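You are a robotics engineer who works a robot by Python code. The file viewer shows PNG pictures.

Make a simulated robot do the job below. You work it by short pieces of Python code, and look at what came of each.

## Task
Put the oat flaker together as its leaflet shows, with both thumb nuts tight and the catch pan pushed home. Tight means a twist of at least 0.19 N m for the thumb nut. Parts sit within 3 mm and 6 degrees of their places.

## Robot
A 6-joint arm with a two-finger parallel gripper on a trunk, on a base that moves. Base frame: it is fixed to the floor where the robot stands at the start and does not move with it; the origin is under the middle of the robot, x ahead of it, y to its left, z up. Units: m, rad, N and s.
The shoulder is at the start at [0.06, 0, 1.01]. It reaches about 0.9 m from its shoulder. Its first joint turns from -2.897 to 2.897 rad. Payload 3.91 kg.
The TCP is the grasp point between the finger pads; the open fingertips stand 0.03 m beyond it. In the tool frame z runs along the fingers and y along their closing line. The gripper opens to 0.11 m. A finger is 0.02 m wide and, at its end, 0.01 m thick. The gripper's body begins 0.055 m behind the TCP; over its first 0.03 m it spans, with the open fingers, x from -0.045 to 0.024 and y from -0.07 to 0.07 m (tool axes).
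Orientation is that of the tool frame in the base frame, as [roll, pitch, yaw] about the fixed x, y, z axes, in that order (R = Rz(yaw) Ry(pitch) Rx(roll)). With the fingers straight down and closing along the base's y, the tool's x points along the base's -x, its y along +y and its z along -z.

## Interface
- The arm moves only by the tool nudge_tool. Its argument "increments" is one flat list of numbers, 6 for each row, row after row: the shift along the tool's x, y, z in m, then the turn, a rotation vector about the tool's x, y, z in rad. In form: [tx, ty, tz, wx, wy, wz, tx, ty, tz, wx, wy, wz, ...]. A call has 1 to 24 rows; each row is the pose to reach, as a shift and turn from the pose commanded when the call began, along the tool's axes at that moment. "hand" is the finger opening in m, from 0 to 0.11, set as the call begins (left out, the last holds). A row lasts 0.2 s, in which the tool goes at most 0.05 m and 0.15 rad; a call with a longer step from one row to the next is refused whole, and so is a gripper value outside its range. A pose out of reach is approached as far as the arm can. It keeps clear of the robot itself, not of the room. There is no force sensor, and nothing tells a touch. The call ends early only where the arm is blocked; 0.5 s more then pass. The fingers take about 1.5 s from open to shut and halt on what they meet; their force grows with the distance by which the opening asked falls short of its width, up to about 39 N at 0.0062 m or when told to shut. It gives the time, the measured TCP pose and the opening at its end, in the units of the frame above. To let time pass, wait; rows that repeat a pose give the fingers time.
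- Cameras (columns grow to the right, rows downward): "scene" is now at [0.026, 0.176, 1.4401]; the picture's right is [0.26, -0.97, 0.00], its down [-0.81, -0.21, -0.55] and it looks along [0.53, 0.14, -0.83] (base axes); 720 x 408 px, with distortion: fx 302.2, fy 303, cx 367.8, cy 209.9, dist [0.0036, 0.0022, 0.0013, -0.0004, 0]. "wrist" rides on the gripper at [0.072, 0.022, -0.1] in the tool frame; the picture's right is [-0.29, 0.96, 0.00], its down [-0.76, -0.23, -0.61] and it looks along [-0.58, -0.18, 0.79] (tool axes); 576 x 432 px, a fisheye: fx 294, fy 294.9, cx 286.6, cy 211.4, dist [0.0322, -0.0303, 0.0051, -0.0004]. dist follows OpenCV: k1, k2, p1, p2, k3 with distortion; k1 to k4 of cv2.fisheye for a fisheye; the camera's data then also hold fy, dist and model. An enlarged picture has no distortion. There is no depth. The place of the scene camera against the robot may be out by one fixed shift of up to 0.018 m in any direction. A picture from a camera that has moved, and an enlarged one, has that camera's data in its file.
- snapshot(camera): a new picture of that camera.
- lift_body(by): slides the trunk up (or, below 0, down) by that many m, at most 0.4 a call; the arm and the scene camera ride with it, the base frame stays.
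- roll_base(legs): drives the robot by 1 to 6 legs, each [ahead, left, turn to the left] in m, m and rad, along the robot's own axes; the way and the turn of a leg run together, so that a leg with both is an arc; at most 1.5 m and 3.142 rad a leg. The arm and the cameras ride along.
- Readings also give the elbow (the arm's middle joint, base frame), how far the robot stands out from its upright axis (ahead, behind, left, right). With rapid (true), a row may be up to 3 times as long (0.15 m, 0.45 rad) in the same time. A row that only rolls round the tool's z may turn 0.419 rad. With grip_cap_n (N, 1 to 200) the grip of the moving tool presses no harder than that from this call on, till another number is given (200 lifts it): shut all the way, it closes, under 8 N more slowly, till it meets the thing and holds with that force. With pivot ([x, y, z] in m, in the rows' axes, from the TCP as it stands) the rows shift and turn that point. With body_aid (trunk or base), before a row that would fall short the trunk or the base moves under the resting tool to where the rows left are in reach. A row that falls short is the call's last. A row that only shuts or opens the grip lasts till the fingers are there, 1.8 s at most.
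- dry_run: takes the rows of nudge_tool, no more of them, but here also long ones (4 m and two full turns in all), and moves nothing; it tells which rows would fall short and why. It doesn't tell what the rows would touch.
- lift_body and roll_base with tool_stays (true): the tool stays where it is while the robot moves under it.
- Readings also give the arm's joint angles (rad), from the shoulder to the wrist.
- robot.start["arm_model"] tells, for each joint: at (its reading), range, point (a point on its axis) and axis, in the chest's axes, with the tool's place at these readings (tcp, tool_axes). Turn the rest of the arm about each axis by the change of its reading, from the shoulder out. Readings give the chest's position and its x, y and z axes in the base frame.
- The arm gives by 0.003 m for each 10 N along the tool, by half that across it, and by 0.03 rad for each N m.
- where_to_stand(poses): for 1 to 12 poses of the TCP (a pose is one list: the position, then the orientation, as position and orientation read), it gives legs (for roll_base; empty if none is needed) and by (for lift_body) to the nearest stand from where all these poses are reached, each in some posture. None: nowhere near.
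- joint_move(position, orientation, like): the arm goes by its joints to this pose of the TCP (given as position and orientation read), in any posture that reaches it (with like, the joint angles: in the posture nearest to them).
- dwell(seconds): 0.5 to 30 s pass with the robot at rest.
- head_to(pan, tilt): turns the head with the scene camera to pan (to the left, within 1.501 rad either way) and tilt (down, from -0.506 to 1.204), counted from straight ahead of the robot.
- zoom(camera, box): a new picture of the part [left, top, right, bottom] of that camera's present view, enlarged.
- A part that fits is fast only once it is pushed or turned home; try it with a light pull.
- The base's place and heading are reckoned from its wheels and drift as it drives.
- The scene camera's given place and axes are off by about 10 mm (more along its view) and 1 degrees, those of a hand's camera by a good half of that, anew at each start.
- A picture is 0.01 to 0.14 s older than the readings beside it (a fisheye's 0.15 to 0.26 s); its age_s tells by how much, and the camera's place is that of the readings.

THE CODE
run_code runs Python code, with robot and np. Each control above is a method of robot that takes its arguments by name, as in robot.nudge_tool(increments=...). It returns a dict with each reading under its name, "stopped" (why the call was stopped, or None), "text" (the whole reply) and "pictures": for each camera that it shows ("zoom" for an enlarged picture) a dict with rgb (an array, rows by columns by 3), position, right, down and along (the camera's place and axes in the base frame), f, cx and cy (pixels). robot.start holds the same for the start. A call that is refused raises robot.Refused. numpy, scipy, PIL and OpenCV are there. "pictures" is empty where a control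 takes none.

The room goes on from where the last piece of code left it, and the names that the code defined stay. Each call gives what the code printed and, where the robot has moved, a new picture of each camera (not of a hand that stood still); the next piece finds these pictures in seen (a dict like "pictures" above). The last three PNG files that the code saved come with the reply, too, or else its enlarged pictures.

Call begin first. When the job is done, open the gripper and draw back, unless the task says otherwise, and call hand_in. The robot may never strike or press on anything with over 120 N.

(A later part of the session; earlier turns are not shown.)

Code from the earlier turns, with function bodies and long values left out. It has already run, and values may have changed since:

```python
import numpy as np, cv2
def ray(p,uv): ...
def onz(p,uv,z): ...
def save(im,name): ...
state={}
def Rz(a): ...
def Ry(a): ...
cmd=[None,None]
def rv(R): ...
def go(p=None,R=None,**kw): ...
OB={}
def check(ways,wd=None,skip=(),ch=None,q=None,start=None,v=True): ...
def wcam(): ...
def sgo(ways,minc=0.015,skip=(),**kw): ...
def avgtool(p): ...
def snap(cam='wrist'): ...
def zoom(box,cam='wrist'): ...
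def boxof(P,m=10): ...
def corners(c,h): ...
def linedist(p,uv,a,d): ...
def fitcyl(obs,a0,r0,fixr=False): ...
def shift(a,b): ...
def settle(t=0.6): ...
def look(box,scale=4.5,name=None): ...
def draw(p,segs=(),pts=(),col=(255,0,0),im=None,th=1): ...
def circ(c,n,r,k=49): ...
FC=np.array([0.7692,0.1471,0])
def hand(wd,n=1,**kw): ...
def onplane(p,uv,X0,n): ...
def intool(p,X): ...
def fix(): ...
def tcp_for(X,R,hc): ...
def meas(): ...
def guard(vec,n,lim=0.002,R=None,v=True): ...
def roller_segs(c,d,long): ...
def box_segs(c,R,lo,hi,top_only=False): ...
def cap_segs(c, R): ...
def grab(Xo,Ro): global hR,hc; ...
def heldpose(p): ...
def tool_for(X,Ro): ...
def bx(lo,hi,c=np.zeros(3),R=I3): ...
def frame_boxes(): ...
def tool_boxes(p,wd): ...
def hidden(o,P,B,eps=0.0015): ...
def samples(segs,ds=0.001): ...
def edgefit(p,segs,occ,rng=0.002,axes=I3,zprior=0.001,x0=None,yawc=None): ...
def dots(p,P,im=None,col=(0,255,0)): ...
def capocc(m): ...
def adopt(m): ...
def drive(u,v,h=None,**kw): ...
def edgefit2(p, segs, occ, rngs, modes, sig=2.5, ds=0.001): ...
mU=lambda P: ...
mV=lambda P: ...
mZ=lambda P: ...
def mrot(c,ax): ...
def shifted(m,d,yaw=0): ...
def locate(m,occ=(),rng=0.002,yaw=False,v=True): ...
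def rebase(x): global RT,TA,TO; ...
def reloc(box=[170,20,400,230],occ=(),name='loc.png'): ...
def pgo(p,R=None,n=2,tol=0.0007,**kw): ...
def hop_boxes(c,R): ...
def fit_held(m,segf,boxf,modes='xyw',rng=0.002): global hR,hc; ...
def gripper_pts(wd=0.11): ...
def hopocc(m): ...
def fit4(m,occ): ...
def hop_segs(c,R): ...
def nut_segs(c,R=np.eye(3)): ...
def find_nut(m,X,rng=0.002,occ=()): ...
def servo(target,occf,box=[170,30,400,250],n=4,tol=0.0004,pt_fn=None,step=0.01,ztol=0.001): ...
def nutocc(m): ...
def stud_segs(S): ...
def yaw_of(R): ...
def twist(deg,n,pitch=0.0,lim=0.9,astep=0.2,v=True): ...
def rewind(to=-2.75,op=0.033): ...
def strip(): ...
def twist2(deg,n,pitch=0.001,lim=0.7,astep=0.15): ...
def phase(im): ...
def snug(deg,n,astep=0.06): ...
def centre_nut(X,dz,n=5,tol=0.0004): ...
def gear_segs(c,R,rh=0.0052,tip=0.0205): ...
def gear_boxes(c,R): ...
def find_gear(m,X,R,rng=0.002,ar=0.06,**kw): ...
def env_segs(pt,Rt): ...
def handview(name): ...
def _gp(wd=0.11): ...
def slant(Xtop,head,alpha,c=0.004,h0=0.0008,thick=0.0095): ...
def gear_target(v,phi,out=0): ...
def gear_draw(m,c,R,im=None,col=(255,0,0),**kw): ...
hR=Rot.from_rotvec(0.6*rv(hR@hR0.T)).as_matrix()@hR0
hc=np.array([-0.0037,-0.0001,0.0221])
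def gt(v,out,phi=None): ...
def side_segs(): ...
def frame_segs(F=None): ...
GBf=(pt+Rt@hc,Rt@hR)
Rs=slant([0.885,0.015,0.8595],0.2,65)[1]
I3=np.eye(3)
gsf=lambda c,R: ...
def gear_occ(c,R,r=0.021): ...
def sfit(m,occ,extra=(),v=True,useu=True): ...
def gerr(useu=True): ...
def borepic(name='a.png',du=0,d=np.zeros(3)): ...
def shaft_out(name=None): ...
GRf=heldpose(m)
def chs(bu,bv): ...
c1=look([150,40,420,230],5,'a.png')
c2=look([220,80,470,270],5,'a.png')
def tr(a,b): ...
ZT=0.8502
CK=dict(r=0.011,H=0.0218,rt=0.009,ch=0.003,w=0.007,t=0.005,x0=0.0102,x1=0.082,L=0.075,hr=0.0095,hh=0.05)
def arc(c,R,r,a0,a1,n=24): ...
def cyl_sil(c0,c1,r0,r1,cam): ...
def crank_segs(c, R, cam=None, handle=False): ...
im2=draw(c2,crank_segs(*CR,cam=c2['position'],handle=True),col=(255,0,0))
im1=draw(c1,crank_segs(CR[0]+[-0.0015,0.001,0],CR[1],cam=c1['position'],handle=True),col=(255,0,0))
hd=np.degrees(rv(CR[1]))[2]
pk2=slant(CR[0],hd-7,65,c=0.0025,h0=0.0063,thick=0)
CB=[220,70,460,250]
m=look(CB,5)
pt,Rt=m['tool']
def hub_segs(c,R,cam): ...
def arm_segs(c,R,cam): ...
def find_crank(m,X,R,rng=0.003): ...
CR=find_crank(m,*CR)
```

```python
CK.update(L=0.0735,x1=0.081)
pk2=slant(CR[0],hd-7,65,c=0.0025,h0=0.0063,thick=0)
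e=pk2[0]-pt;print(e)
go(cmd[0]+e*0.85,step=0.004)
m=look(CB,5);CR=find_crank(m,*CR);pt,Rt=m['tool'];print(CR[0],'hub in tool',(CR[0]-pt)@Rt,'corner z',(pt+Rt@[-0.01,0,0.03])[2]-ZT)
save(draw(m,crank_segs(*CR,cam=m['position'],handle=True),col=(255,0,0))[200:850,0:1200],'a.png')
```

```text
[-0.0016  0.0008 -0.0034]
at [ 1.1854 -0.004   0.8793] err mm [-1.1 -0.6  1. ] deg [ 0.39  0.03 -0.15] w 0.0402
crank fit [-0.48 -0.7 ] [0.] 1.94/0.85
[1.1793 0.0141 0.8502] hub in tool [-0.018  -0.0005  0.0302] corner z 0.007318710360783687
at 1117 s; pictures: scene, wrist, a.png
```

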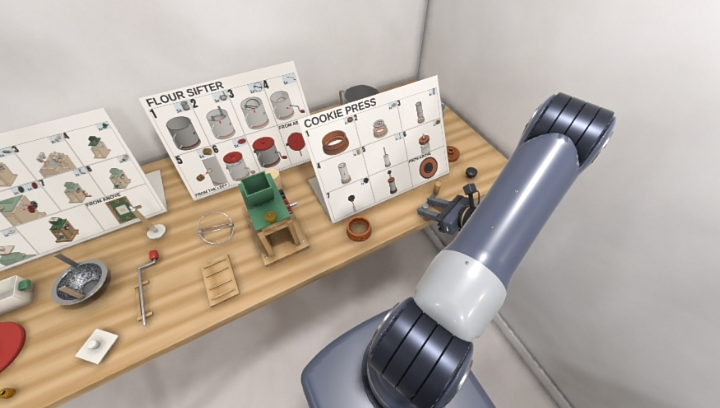

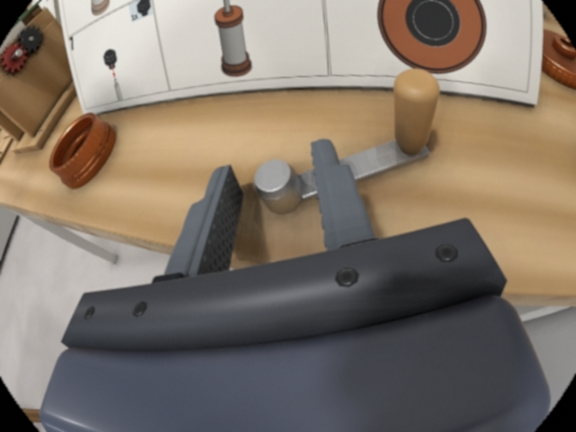

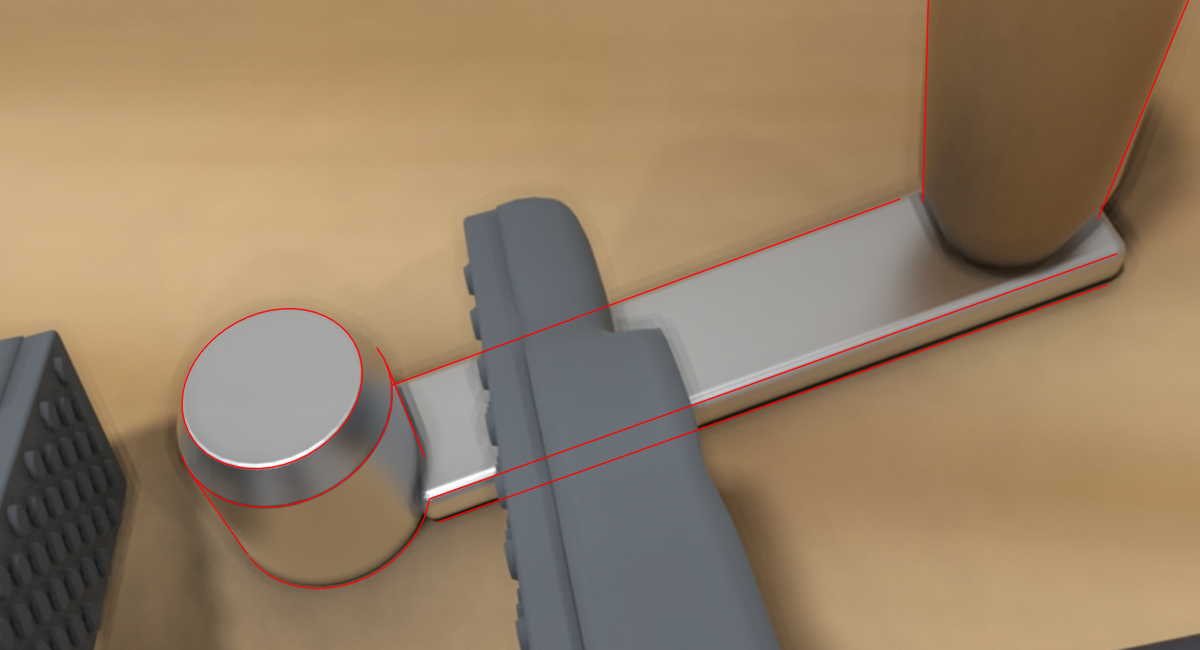

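```python
go(cmd[0]+[0,0,-0.001],step=0.004)
m=look(CB,5);CR=find_crank(m,*CR);pt,Rt=m['tool'];print(CR[0],'hub in tool',(CR[0]-pt)@Rt,'corner z',(pt+Rt@[-0.01,0,0.03])[2]-ZT)
hand(0.0,grip_cap_n=200)
m=look(CB,5);CR=find_crank(m,*CR);print(CR[0],np.degrees(rv(CR[1])))
ca=m
grab(*CR)
go(cmd[0]+[0,0,0.025],step=0.008)
m=look(CB,5)
save(draw(m,crank_segs(*heldpose(m),cam=m['position'],handle=True),col=(255,0,0)),'a.png')
print(state['gripper_width'])
```

```text
at [ 1.1855 -0.004   0.8794] err mm [-1.  -0.7  2.1] deg [ 0.36 -0.06 -0.3 ] w 0.0402
crank fit [0. 0.] [0.] 1.93/0.84
[1.1793 0.0141 0.8502] hub in tool [-0.018  -0.0005  0.0301] corner z 0.007318674735345865
width 0.0214
crank fit [1.26 1.04] [0.4847] 1.98/0.77
[1.1806 0.0151 0.8502] [ 0.      0.     27.9735]
held at [-0.0166  0.0003  0.03  ] [ 7.7212 24.7084 -1.5757]
at [ 1.1872 -0.0043  0.9032] err mm [ 0.  -0.3  0.4] deg [-0.12 -0.01  0.05] w 0.0214
0.0214
at 1121 s; pictures: scene, wrist, a.png
```

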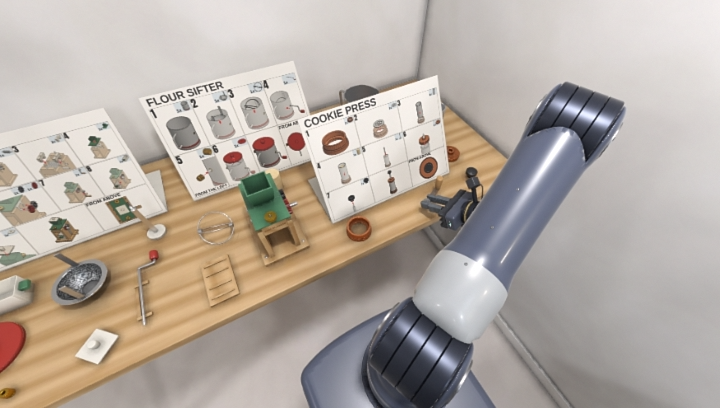

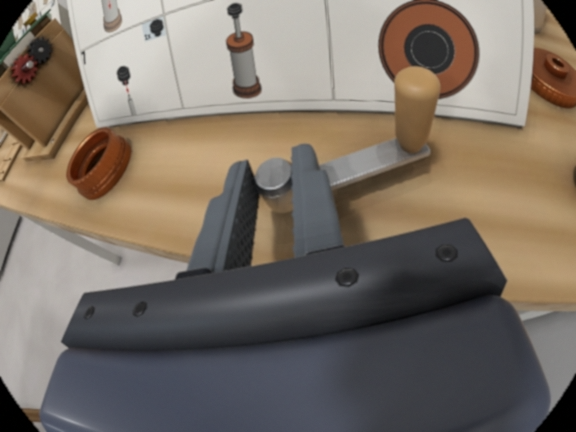

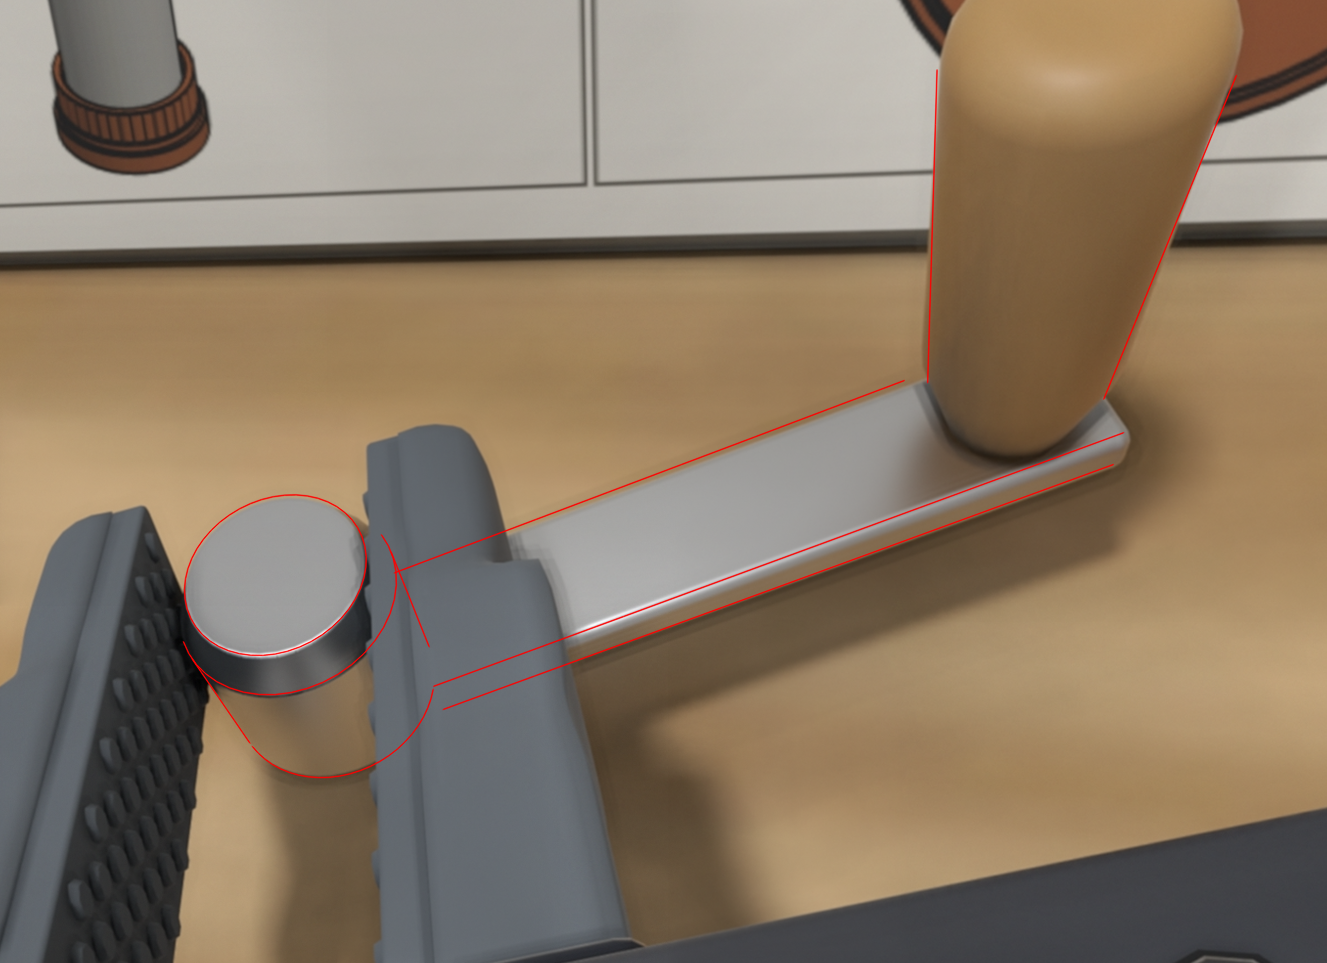

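```python
def fit_crank_held(m,v=True):
    global hc,hR
    c,R=heldpose(m);pt,Rt=m['tool'];tb=tool_boxes(m,state['gripper_width']+0.003)
    ax=lambda a:(lambda P:np.tile(a,(len(P),1)))
    x,s_,bg,P=edgefit2(m,hub_segs(c,R,m['position']),tb,[(0.0015,0.00015)]*2,[ax(Rt[:,0]),ax(Rt[:,1])],ds=0.0003,sig=2)
    hc=hc+[x[0],x[1],0];c,R=heldpose(m)
    y,s2,b2,P=edgefit2(m,arm_segs(c,R,m['position']),tb,[(0.03,0.002)],[mrot(c,R[:,2])],ds=0.0005,sig=2)
    hR=hR@Rz(np.degrees(y[0]))
    if v: print('held crank fit',np.round(x*1000,2),np.round(np.degrees(y),2),'%.2f/%.2f'%(s_,bg),hc)
fit_crank_held(m)
pts=[[0,0,0.011,0.012]]+[[x,0,0.0025,0.006] for x in np.linspace(0.01,0.08,8)]+[[CK['L'],0,z,0.011] for z in np.linspace(0.011,0.043,4)]
pts=np.array(pts);HELDP=np.c_[pts[:,:3]@hR.T+hc,pts[:,3]]
for k in('chub','chandle'): OB.pop(k)
sgo([(cmd[0]+[0,0,0.05],cmd[1]),(np.array([1.238,-0.005,1.0]),Rs)],minc=0.012,step=0.025)
print(state['joint angles'])
drive(0.53,-0.37)
m=look([20,10,330,220],3.5)
a=locate(m,[],rng=0.015)
save(dots(a,a['P']),'a.png')
```

```text
held crank fit [-0.26  0.02] [-0.05] 2.08/0.92 [-0.0168  0.0003  0.03  ]
clear 0.046 table ikerr 0.0000 jmarg 0.84 [1.21 0.87 0.   1.8  1.68 1.02 0.52]
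at [ 1.2373 -0.004   1.0014] err mm [-0.7  1.   1.4] deg [-0.03 -0.11  0.24] w 0.0214
[1.211, 0.862, 0.0, 1.805, 1.676, 1.021, 0.524]
base [ 0.5208 -0.3663  1.5727] tool [0.8832 0.0131 1.0002]
frame seen off by [-0.9 -5.6] score 1.38/0.84 n=1280
at 1127 s; pictures: scene, wrist, a.png
```

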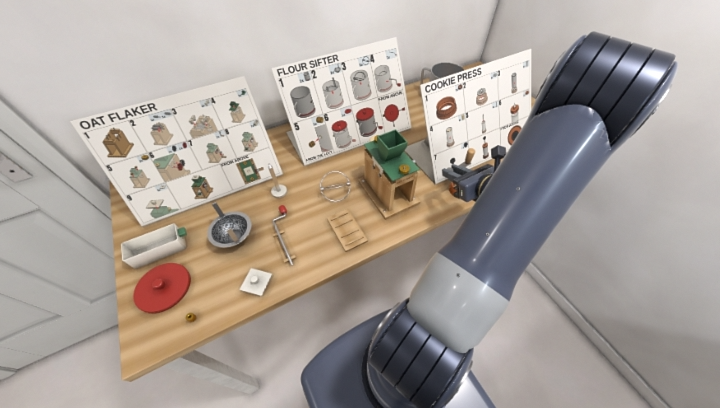

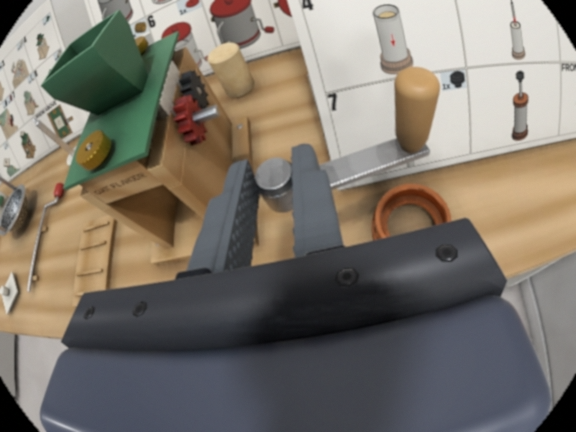

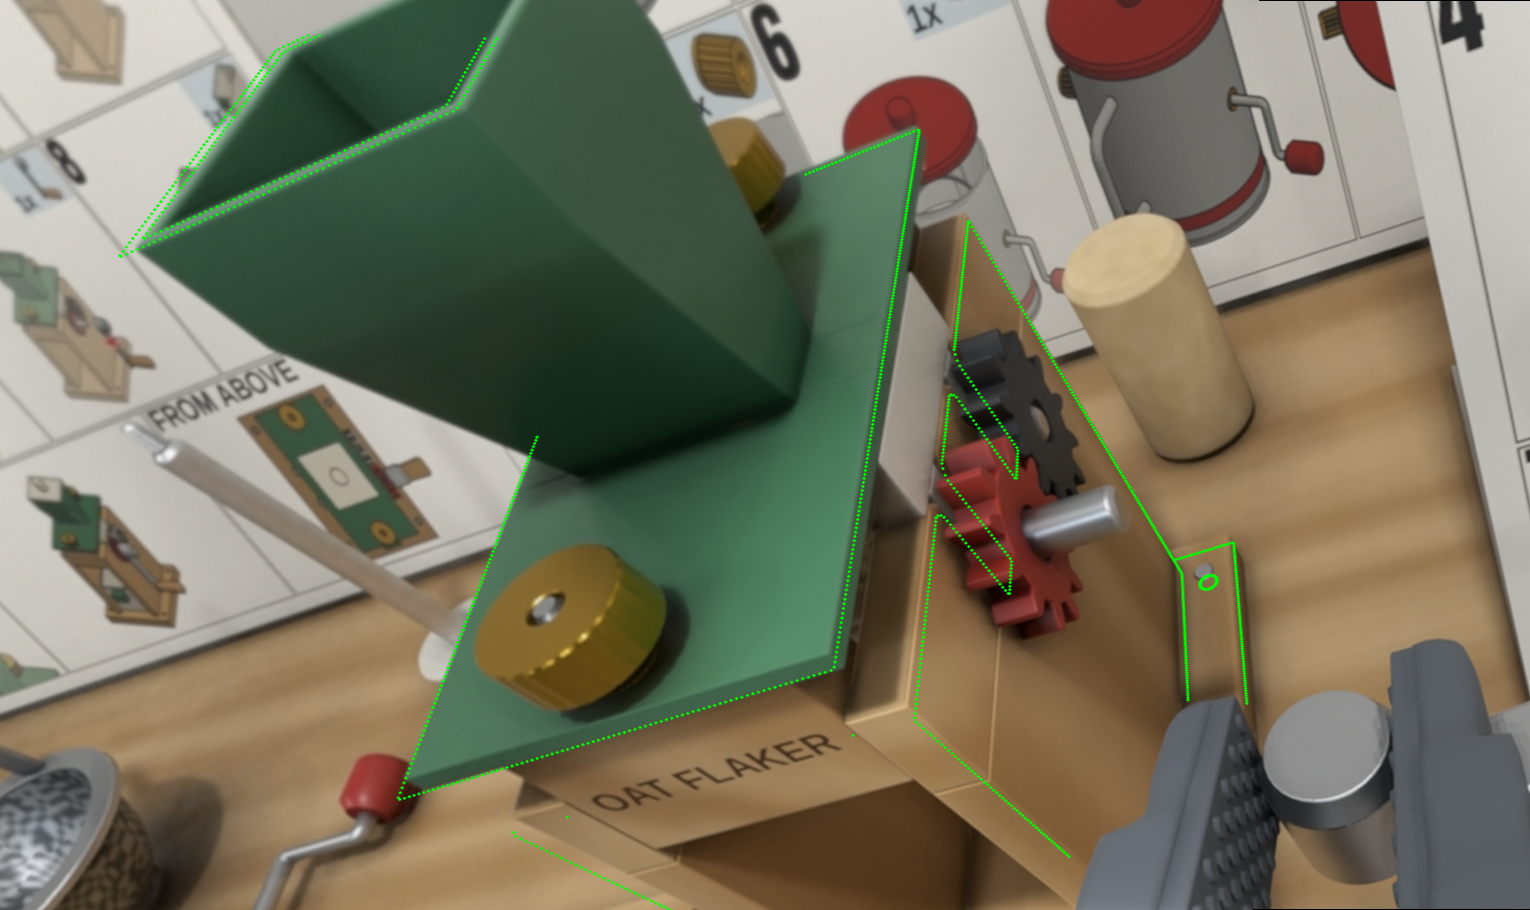

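```python
sgo((np.array([0.80,-0.02,0.97]),Rs),minc=0.02)
fix()
m=look([130,5,400,200],4)
hocc=lambda m:[(heldpose(m)[0]+heldpose(m)[1]@np.array(c_),np.array(h_),heldpose(m)[1]) for c_,h_ in (([0,0,0.011],[0.012,0.012,0.012]),([0.045,0,0.0025],[0.038,0.009,0.004]),([CK['L'],0,0.028],[0.012,0.012,0.026]))]
GOCC=gear_occ(*GBf)+gear_occ(*GRf)
a=locate(m,hocc(m)+GOCC,rng=0.008);b=locate(a,hocc(m)+GOCC,yaw=True)
save(dots(b,b['P']),'a.png')
```

```text
clear 0.046 frame ikerr 0.0000 jmarg 0.58 [1.22 0.89 0.   2.07 1.83 1.08 0.19]
at [ 0.7993 -0.0179  0.9717] err mm [-0.7  2.1  1.7] deg [-0.2  -0.04  0.11] w 0.0214
frame seen off by [-3.56 -1.67] score 1.52/0.81 n=834
frame seen off by [ 0.46 -0.04 -8.13] score 1.83/0.97 n=787
at 1129 s; pictures: scene, wrist, a.png
```

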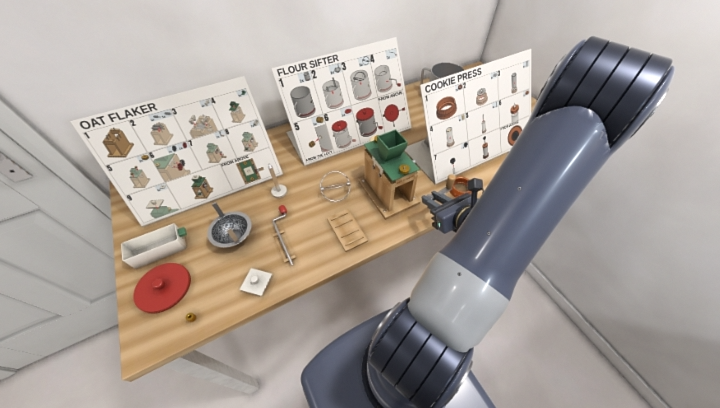

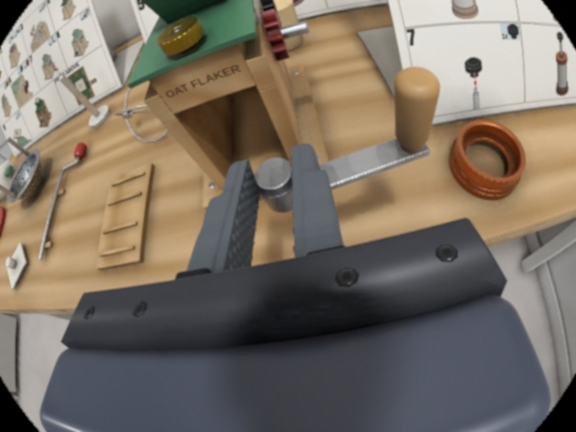

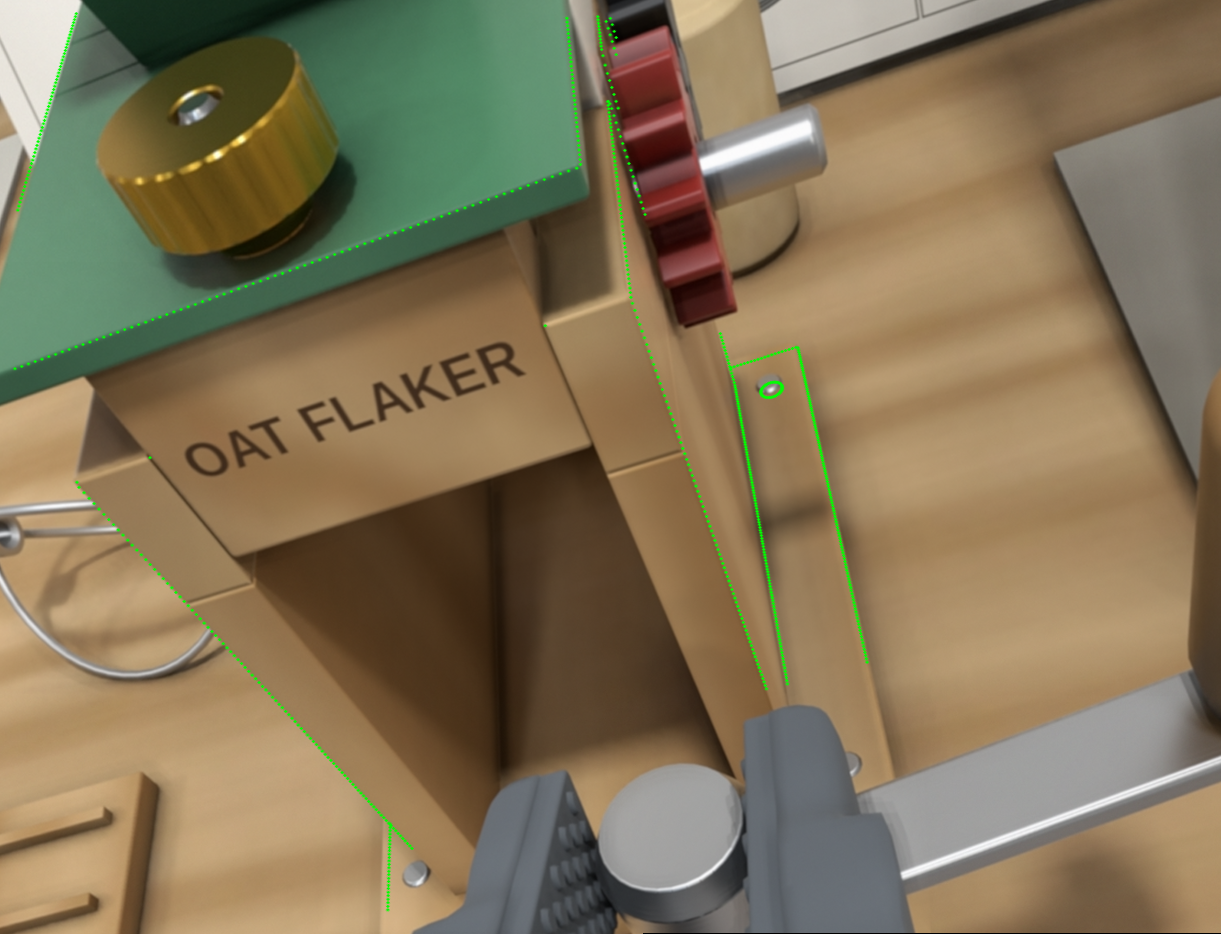

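```python
rebase(a['x']);rebase(b['x'])
m=look([340,0,460,130],5,'a.png')
def ct(out,dv=0,dz=0): return tool_for(FC+[0.056+out,-0.018+dv,0.9648+dz],Ry(90))
p1,R1=ct(0.023)
ways=[(np.array([0.87,-0.02,1.0]),Rs),(p1+[0.0,-0.11,0.015],R1),(p1+[0,-0.04,0],R1),(p1,R1)]
for i in range(1,5): check(ways[:i])
check(ways,skip=('shaftL',))
check(ways+[ct(0)],skip=('shaftL','gearR','gearB','shaftS'))
```

```text
clear 0.059 frame ikerr 0.0000 jmarg 0.64 [1.29 0.84 0.   1.9  1.65 1.06 0.45]
clear 0.037 ring ikerr 0.0000 jmarg 0.47 [1.3  1.14 0.   1.52 1.37 1.53 2.1 ]
clear 0.020 cookie ikerr 0.0000 jmarg 0.47 [1.16 1.21 0.   1.41 1.49 1.47 2.15]
clear 0.003 shaftL ikerr 0.0000 jmarg 0.47 [1.08 1.23 0.   1.34 1.55 1.44 2.2 ]
clear 0.013 cookie ikerr 0.0000 jmarg 0.47 [1.08 1.23 0.   1.34 1.55 1.44 2.2 ]
clear 0.010 frame ikerr 0.0000 jmarg 0.47 [1.06 1.2  0.   1.42 1.58 1.42 2.15]
at 1130 s; pictures: scene, wrist, a.png
```

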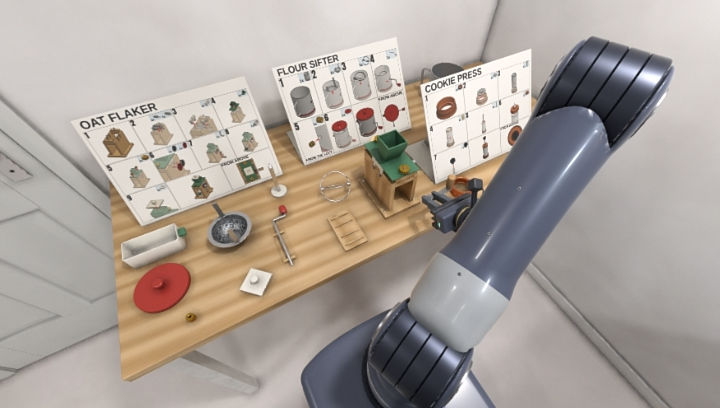

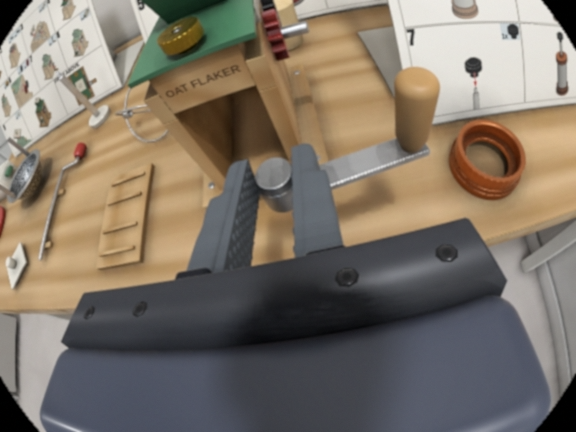

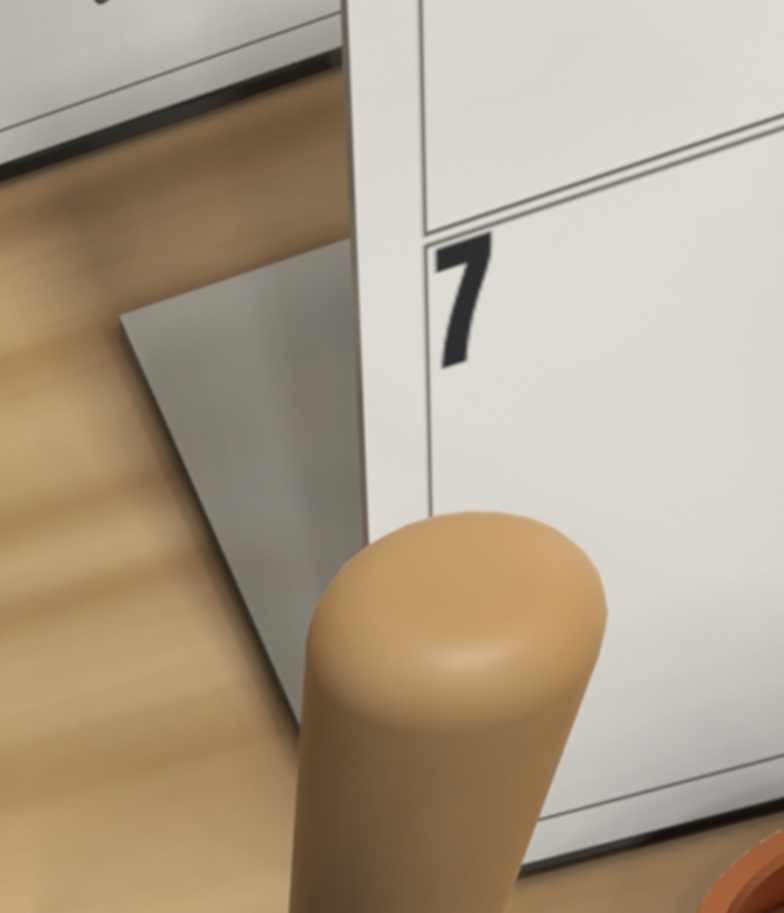

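```python
print('foot',onz(m,[121,317],0.853),onz(m,[298,730],0.853),'front bottom',onz(m,[530,866],0.853))
c_,h_,Rl=OB['cookie'];nl=Rl[:,1];P0=onz(m,[530,866],0.853)
for uv in([368,540],[345,20]):
    d=ray(m,uv);o=m['position'];print(o+d*((P0-o)@nl)/(d@nl))
c,R=heldpose(m)
im=draw(m,[circ(c+R@[CK['L'],0,h],R[:,2],r) for h,r in((0.05,0.0104),(0.054,0.0065))],col=(255,0,0));save(im,'b.png')
sgo(ways[:2],minc=0.015,step=0.025)
m=look([220,60,470,260],4.5);fit_crank_held(m)
save(draw(m,crank_segs(*heldpose(m),cam=m['position'],handle=True),col=(255,0,0)),'a.png')
```

```text
foot [0.9161 0.2912 0.853 ] [0.9158 0.1466 0.853 ] front bottom [0.942  0.1006 0.853 ]
[0.9171 0.1302 0.9043]
[0.9168 0.1623 0.9599]
clear 0.037 ring ikerr 0.0000 jmarg 0.47 [1.3  1.14 0.   1.52 1.37 1.53 2.1 ]
at [ 0.8763 -0.0021  0.9818] err mm [ 0.3 -1.3 -1.1] deg [-0.06  0.11 -0.1 ] w 0.0214
held crank fit [ 0.22 -0.04] [-0.95] 2.34/1.16 [-0.0166  0.0003  0.03  ]
at 1134 s; pictures: scene, wrist, b.png, a.png
```

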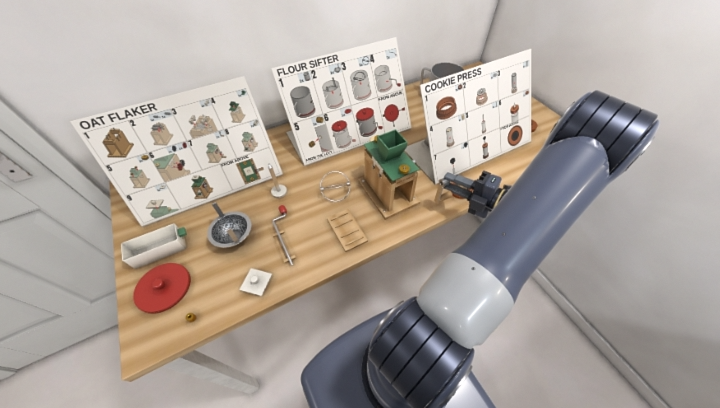

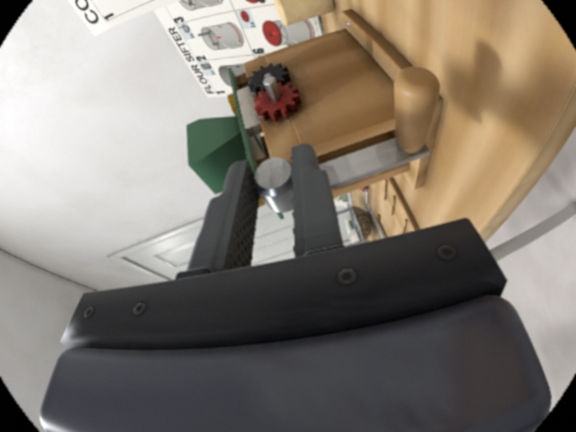

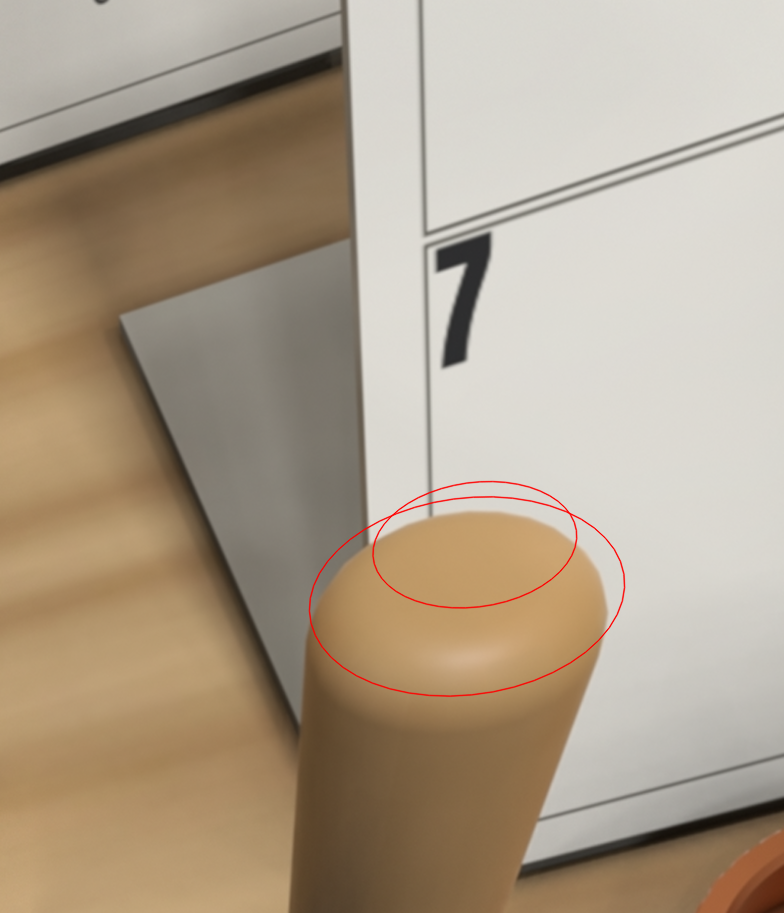

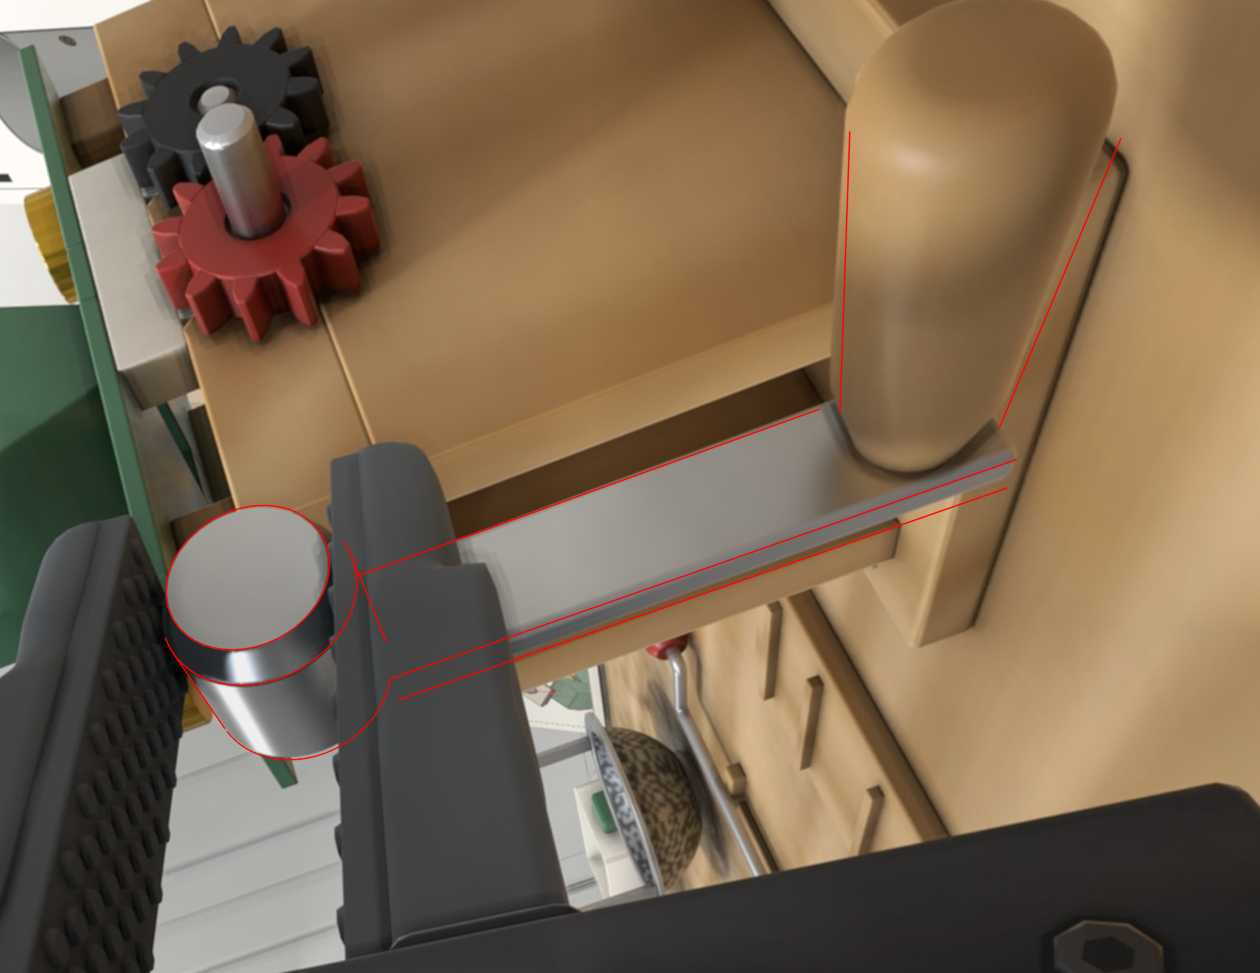

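```python
hR=hR@Rz(0.95)
p1,R1=ct(0.024)
sgo((p1+[0,-0.03,0],R1),minc=0.006,step=0.02)
fix()
def sfit2(m,useu=False,v=True):
    segs=gear_segs(*GBf)+gsf(*GRf)+[circ(GRf[0]+[0.0201,0,0],[1,0,0],0.0037)]
    occ=hocc(m)+tool_boxes(m,state['gripper_width'])+[(GRf[0]+[0.009,0,0],np.array([0.009,0.004,0.004]),I3)]
    md=[mU,mV,mZ] if useu else [mV,mZ]
    x,s_,bg,P=edgefit2(m,segs,occ,[(0.003,0.0003)]*len(md),md,ds=0.0005)
    if not useu: x=np.r_[0,x]
    if v: print('gears seen off',np.round(x*1000,2),'%.2f/%.2f n=%d'%(s_,bg,len(P)))
    return x,P
m=look([190,70,380,250],5);d,P=sfit2(m);d3,_=sfit2(m,True)
save(dots(m,P+d),'a.png');print(heldpose(m)[0]-FC,np.degrees(rv(heldpose(m)[1]@Ry(-90))))
```

```text
clear 0.015 cookie ikerr 0.0000 jmarg 0.50 [1.14 1.21 0.   1.39 1.51 1.46 2.17]
at [0.8765 0.0786 0.9651] err mm [-0.3 -0.4 -2.8] deg [-0.09 -0.09  0.08] w 0.0214
gears seen off [ 0.   -0.31 -0.17] 1.79/0.87 n=293
gears seen off [-2.88  2.56  0.14] 1.83/0.87 n=293
[ 0.0806 -0.0499  0.9619] [-0.0602 -0.0507  0.0014]
at 1137 s; pictures: scene, wrist, a.png
```

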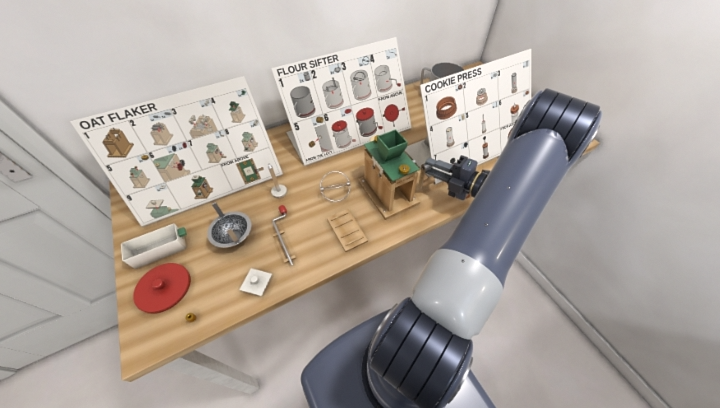

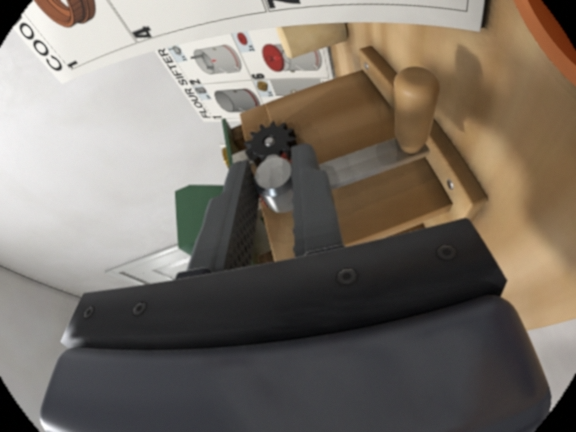

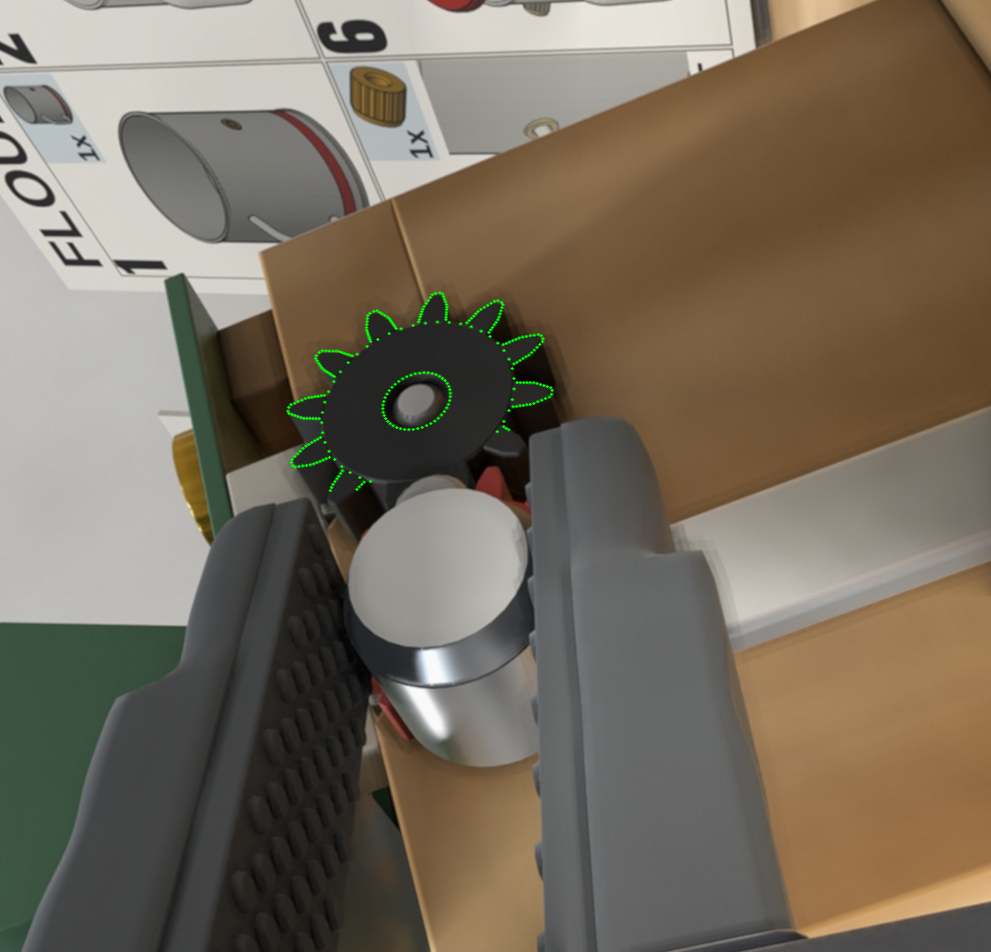

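```python
def cerr():
    m=look([200,90,380,250],5);d,P=sfit2(m);c,R=heldpose(m)
    e=c-d-(FC+[0,-0.018,0.9648]);print('hub face u %.4f err v,z'%e[0],np.round(e[1:]*1000,2),'rot',np.round(np.degrees(rv(R@Ry(-90))),2));return m,e,d,P
p1,R1=ct(0.023)
go(p1+[0,-0.01,0.0005],R1,step=0.01);go(p1+[0,0,0.0005],R1,step=0.005)
for i in range(3):
    m,e,d,P=cerr()
    if np.abs(e[1:]).max()<0.0005: break
    go(cmd[0]-np.r_[0,e[1:]]*0.6,step=0.004)
save(dots(m,P+d),'a.png')
```

```text
at [0.8752 0.1002 0.9694] err mm [-0.6  1.1  1. ] deg [-0.07 -0.02  0.08] w 0.0214
at [0.8753 0.1099 0.9704] err mm [-0.5  0.8  2. ] deg [-0.19 -0.01 -0.14] w 0.0214
gears seen off [ 0.    1.78 -0.81] 1.61/0.84 n=39
hub face u 0.0783 err v,z [-1.15  2.43] rot [-0.11 -0.03 -0.09]
at [0.8735 0.1119 0.9685] err mm [-2.3  2.1  1.6] deg [ 0.01 -0.17  0.08] w 0.0214
gears seen off [ 0.    2.06 -0.25] 1.70/0.79 n=37
hub face u 0.0787 err v,z [0.11 1.08] rot [-0.08 -0.01 -0.04]
at [0.8749 0.1104 0.9682] err mm [-0.9  0.8  2. ] deg [ 0.06 -0.02 -0.04] w 0.0214
gears seen off [ 0.    1.34 -0.16] 1.74/0.89 n=46
hub face u 0.0786 err v,z [-0.05  0.23] rot [-0.08 -0.05 -0.05]
at 1141 s; pictures: scene, wrist, a.png
```

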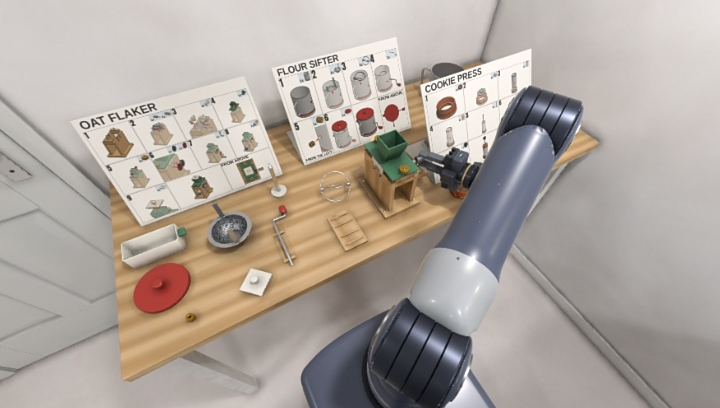

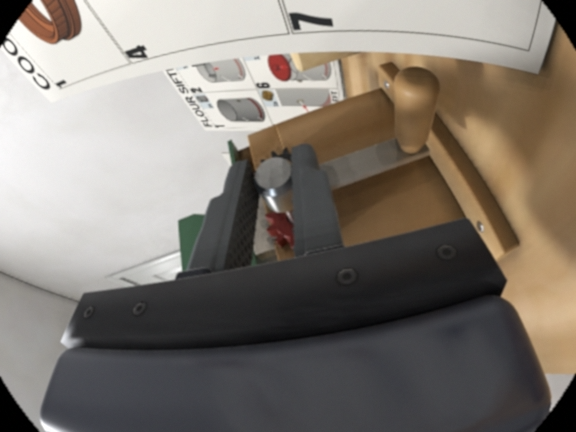

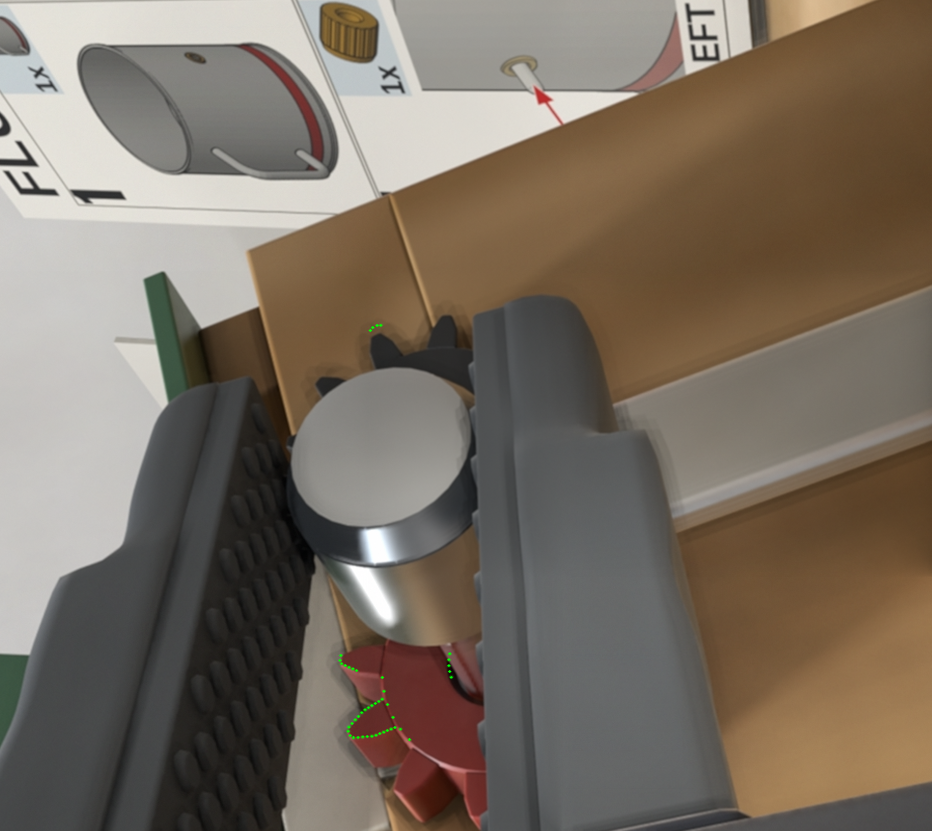

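```python
go(cmd[0]+[0,-0.0003,0],quiet=True)
ok=guard([-0.012,0,0],8,lim=0.0025)
m=look([200,90,460,250],4.5);c,R=heldpose(m);print(c-FC)
im=draw(m,crank_segs(c,R,cam=m['position'],handle=True),col=(255,0,0));save(im,'a.png')
```

```text
1 [0.8742 0.1098 0.9677] err [-0.1  0.4  1.4] [-0.08 -0.08 -0.06] 0.0214
2 [0.8737 0.11   0.9685] err [0.9 0.6 2.2] [-0.04 -0.07 -0.06] 0.0214
3 [0.8714 0.1095 0.9686] err [0.1 0.1 2.3] [-0.11 -0.04 -0.04] 0.0214
4 [0.8693 0.11   0.9676] err [-0.5  0.6  1.4] [-0.05 -0.1   0.06] 0.0214
5 [0.8682 0.1101 0.9674] err [-0.2  0.7  1.1] [-0.04 -0.07  0.01] 0.0214
6 [0.8672 0.1096 0.968 ] err [0.4 0.3 1.8] [-0.1  -0.07  0.01] 0.0214
7 [0.865  0.1104 0.9678] err [-0.4  1.   1.5] [-0.07 -0.01 -0.  ] 0.0214
8 [0.8635 0.1097 0.9675] err [-0.4  0.3  1.3] [-0.1  -0.   -0.03] 0.0214
[ 0.0666 -0.0174  0.9645]
at 1150 s; pictures: scene, wrist, a.png
```

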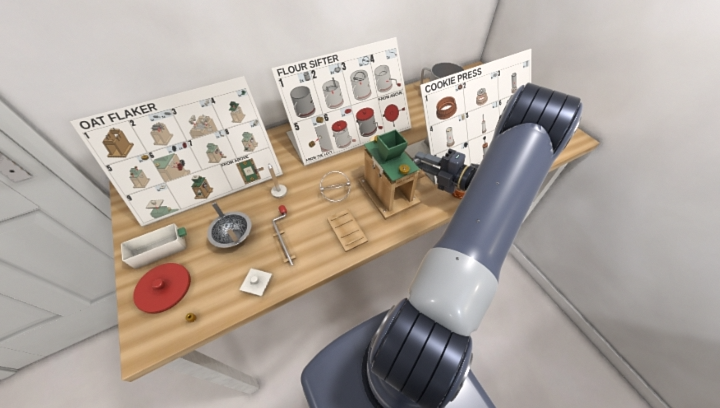

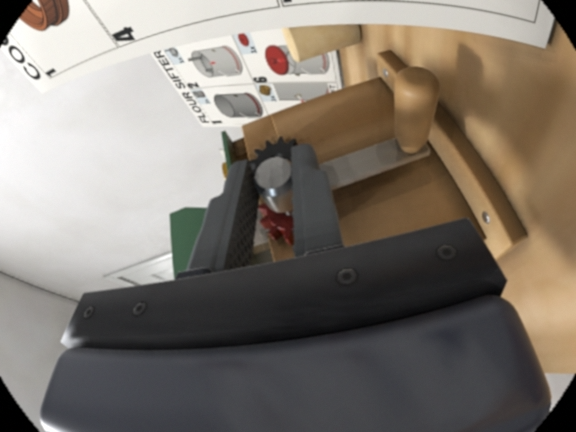

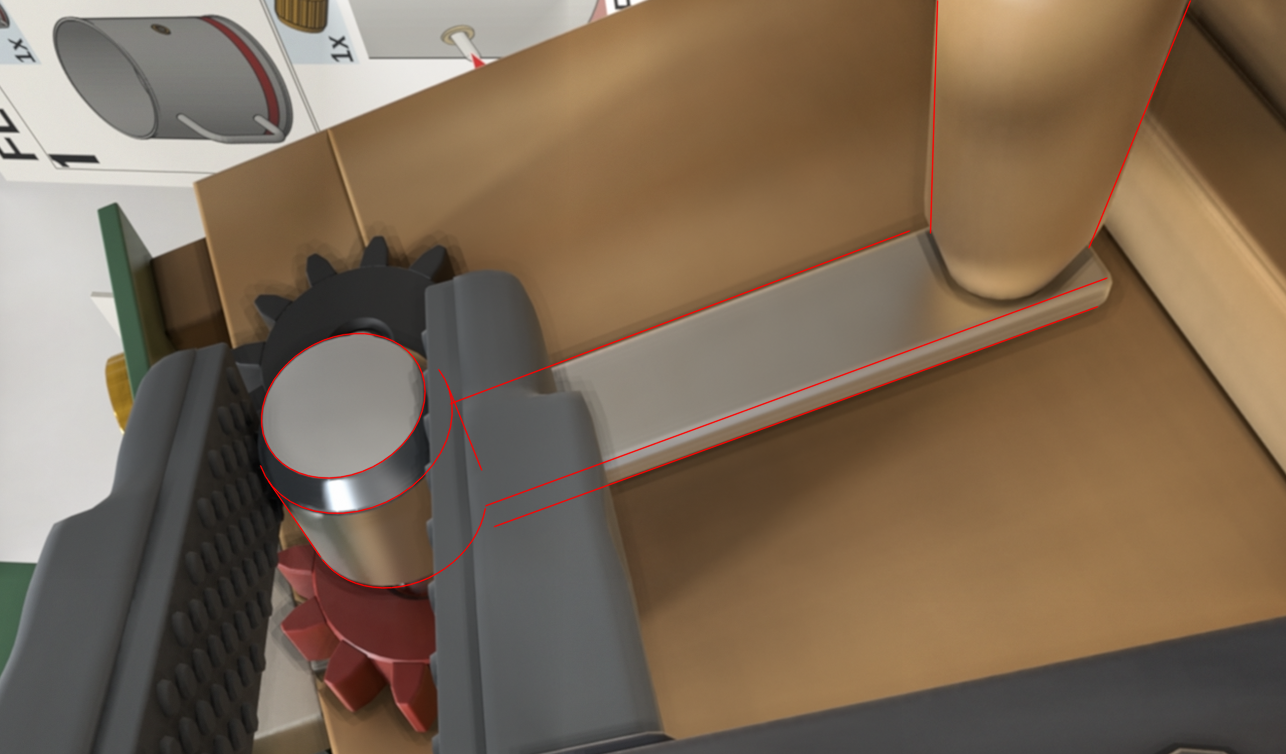

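```python
go(cmd[0]+[0,0.0002,0.0008],quiet=True)
ok=guard([-0.015,0,0],12,lim=0.0033)
m=look([200,90,460,250],4.5);c,R=heldpose(m);print(c-FC)
im=draw(m,crank_segs(c,R,cam=m['position'],handle=True),col=(255,0,0));im=gear_draw(m,*GRf,im=im,col=(0,255,255),rh=0.0062);save(im,'a.png')
```

```text
1 [0.8626 0.1099 0.968 ] err [-0.   0.3  0.9] [-0.12 -0.08 -0.02] 0.0214
2 [0.8617 0.1094 0.9681] err [ 0.3 -0.2  1. ] [-0.16 -0.16  0.04] 0.0214
3 [0.8595 0.1092 0.9686] err [-0.5 -0.4  1.6] [-0.12 -0.06  0.04] 0.0214
4 [0.8582 0.1094 0.9688] err [-0.7 -0.2  1.8] [-0.26 -0.24 -0.02] 0.0214
5 [0.8585 0.1096 0.9678] err [ 0.9 -0.   0.7] [-0.11 -0.12 -0.03] 0.0214
6 [0.8569 0.1098 0.9681] err [0.6 0.2 1.1] [-0.19 -0.07  0.05] 0.0214
7 [0.8562 0.1093 0.9685] err [ 1.1 -0.3  1.5] [-0.12 -0.12  0.05] 0.0214
8 [0.8545 0.1091 0.968 ] err [ 0.6 -0.4  1. ] [-0.11 -0.1   0.07] 0.0214
9 [0.8535 0.1097 0.9685] err [0.9 0.1 1.5] [-0.2  -0.35 -0.03] 0.0214
10 [0.8533 0.1091 0.9684] err [ 1.9 -0.5  1.4] [-0.21 -0.32 -0.16] 0.0214
11 [0.8535 0.1098 0.9683] err [3.4 0.2 1.3] [-0.23 -0.15 -0.2 ] 0.0214
contact
[ 0.0567 -0.0172  0.9651]
at 1162 s; pictures: scene, wrist, a.png
```

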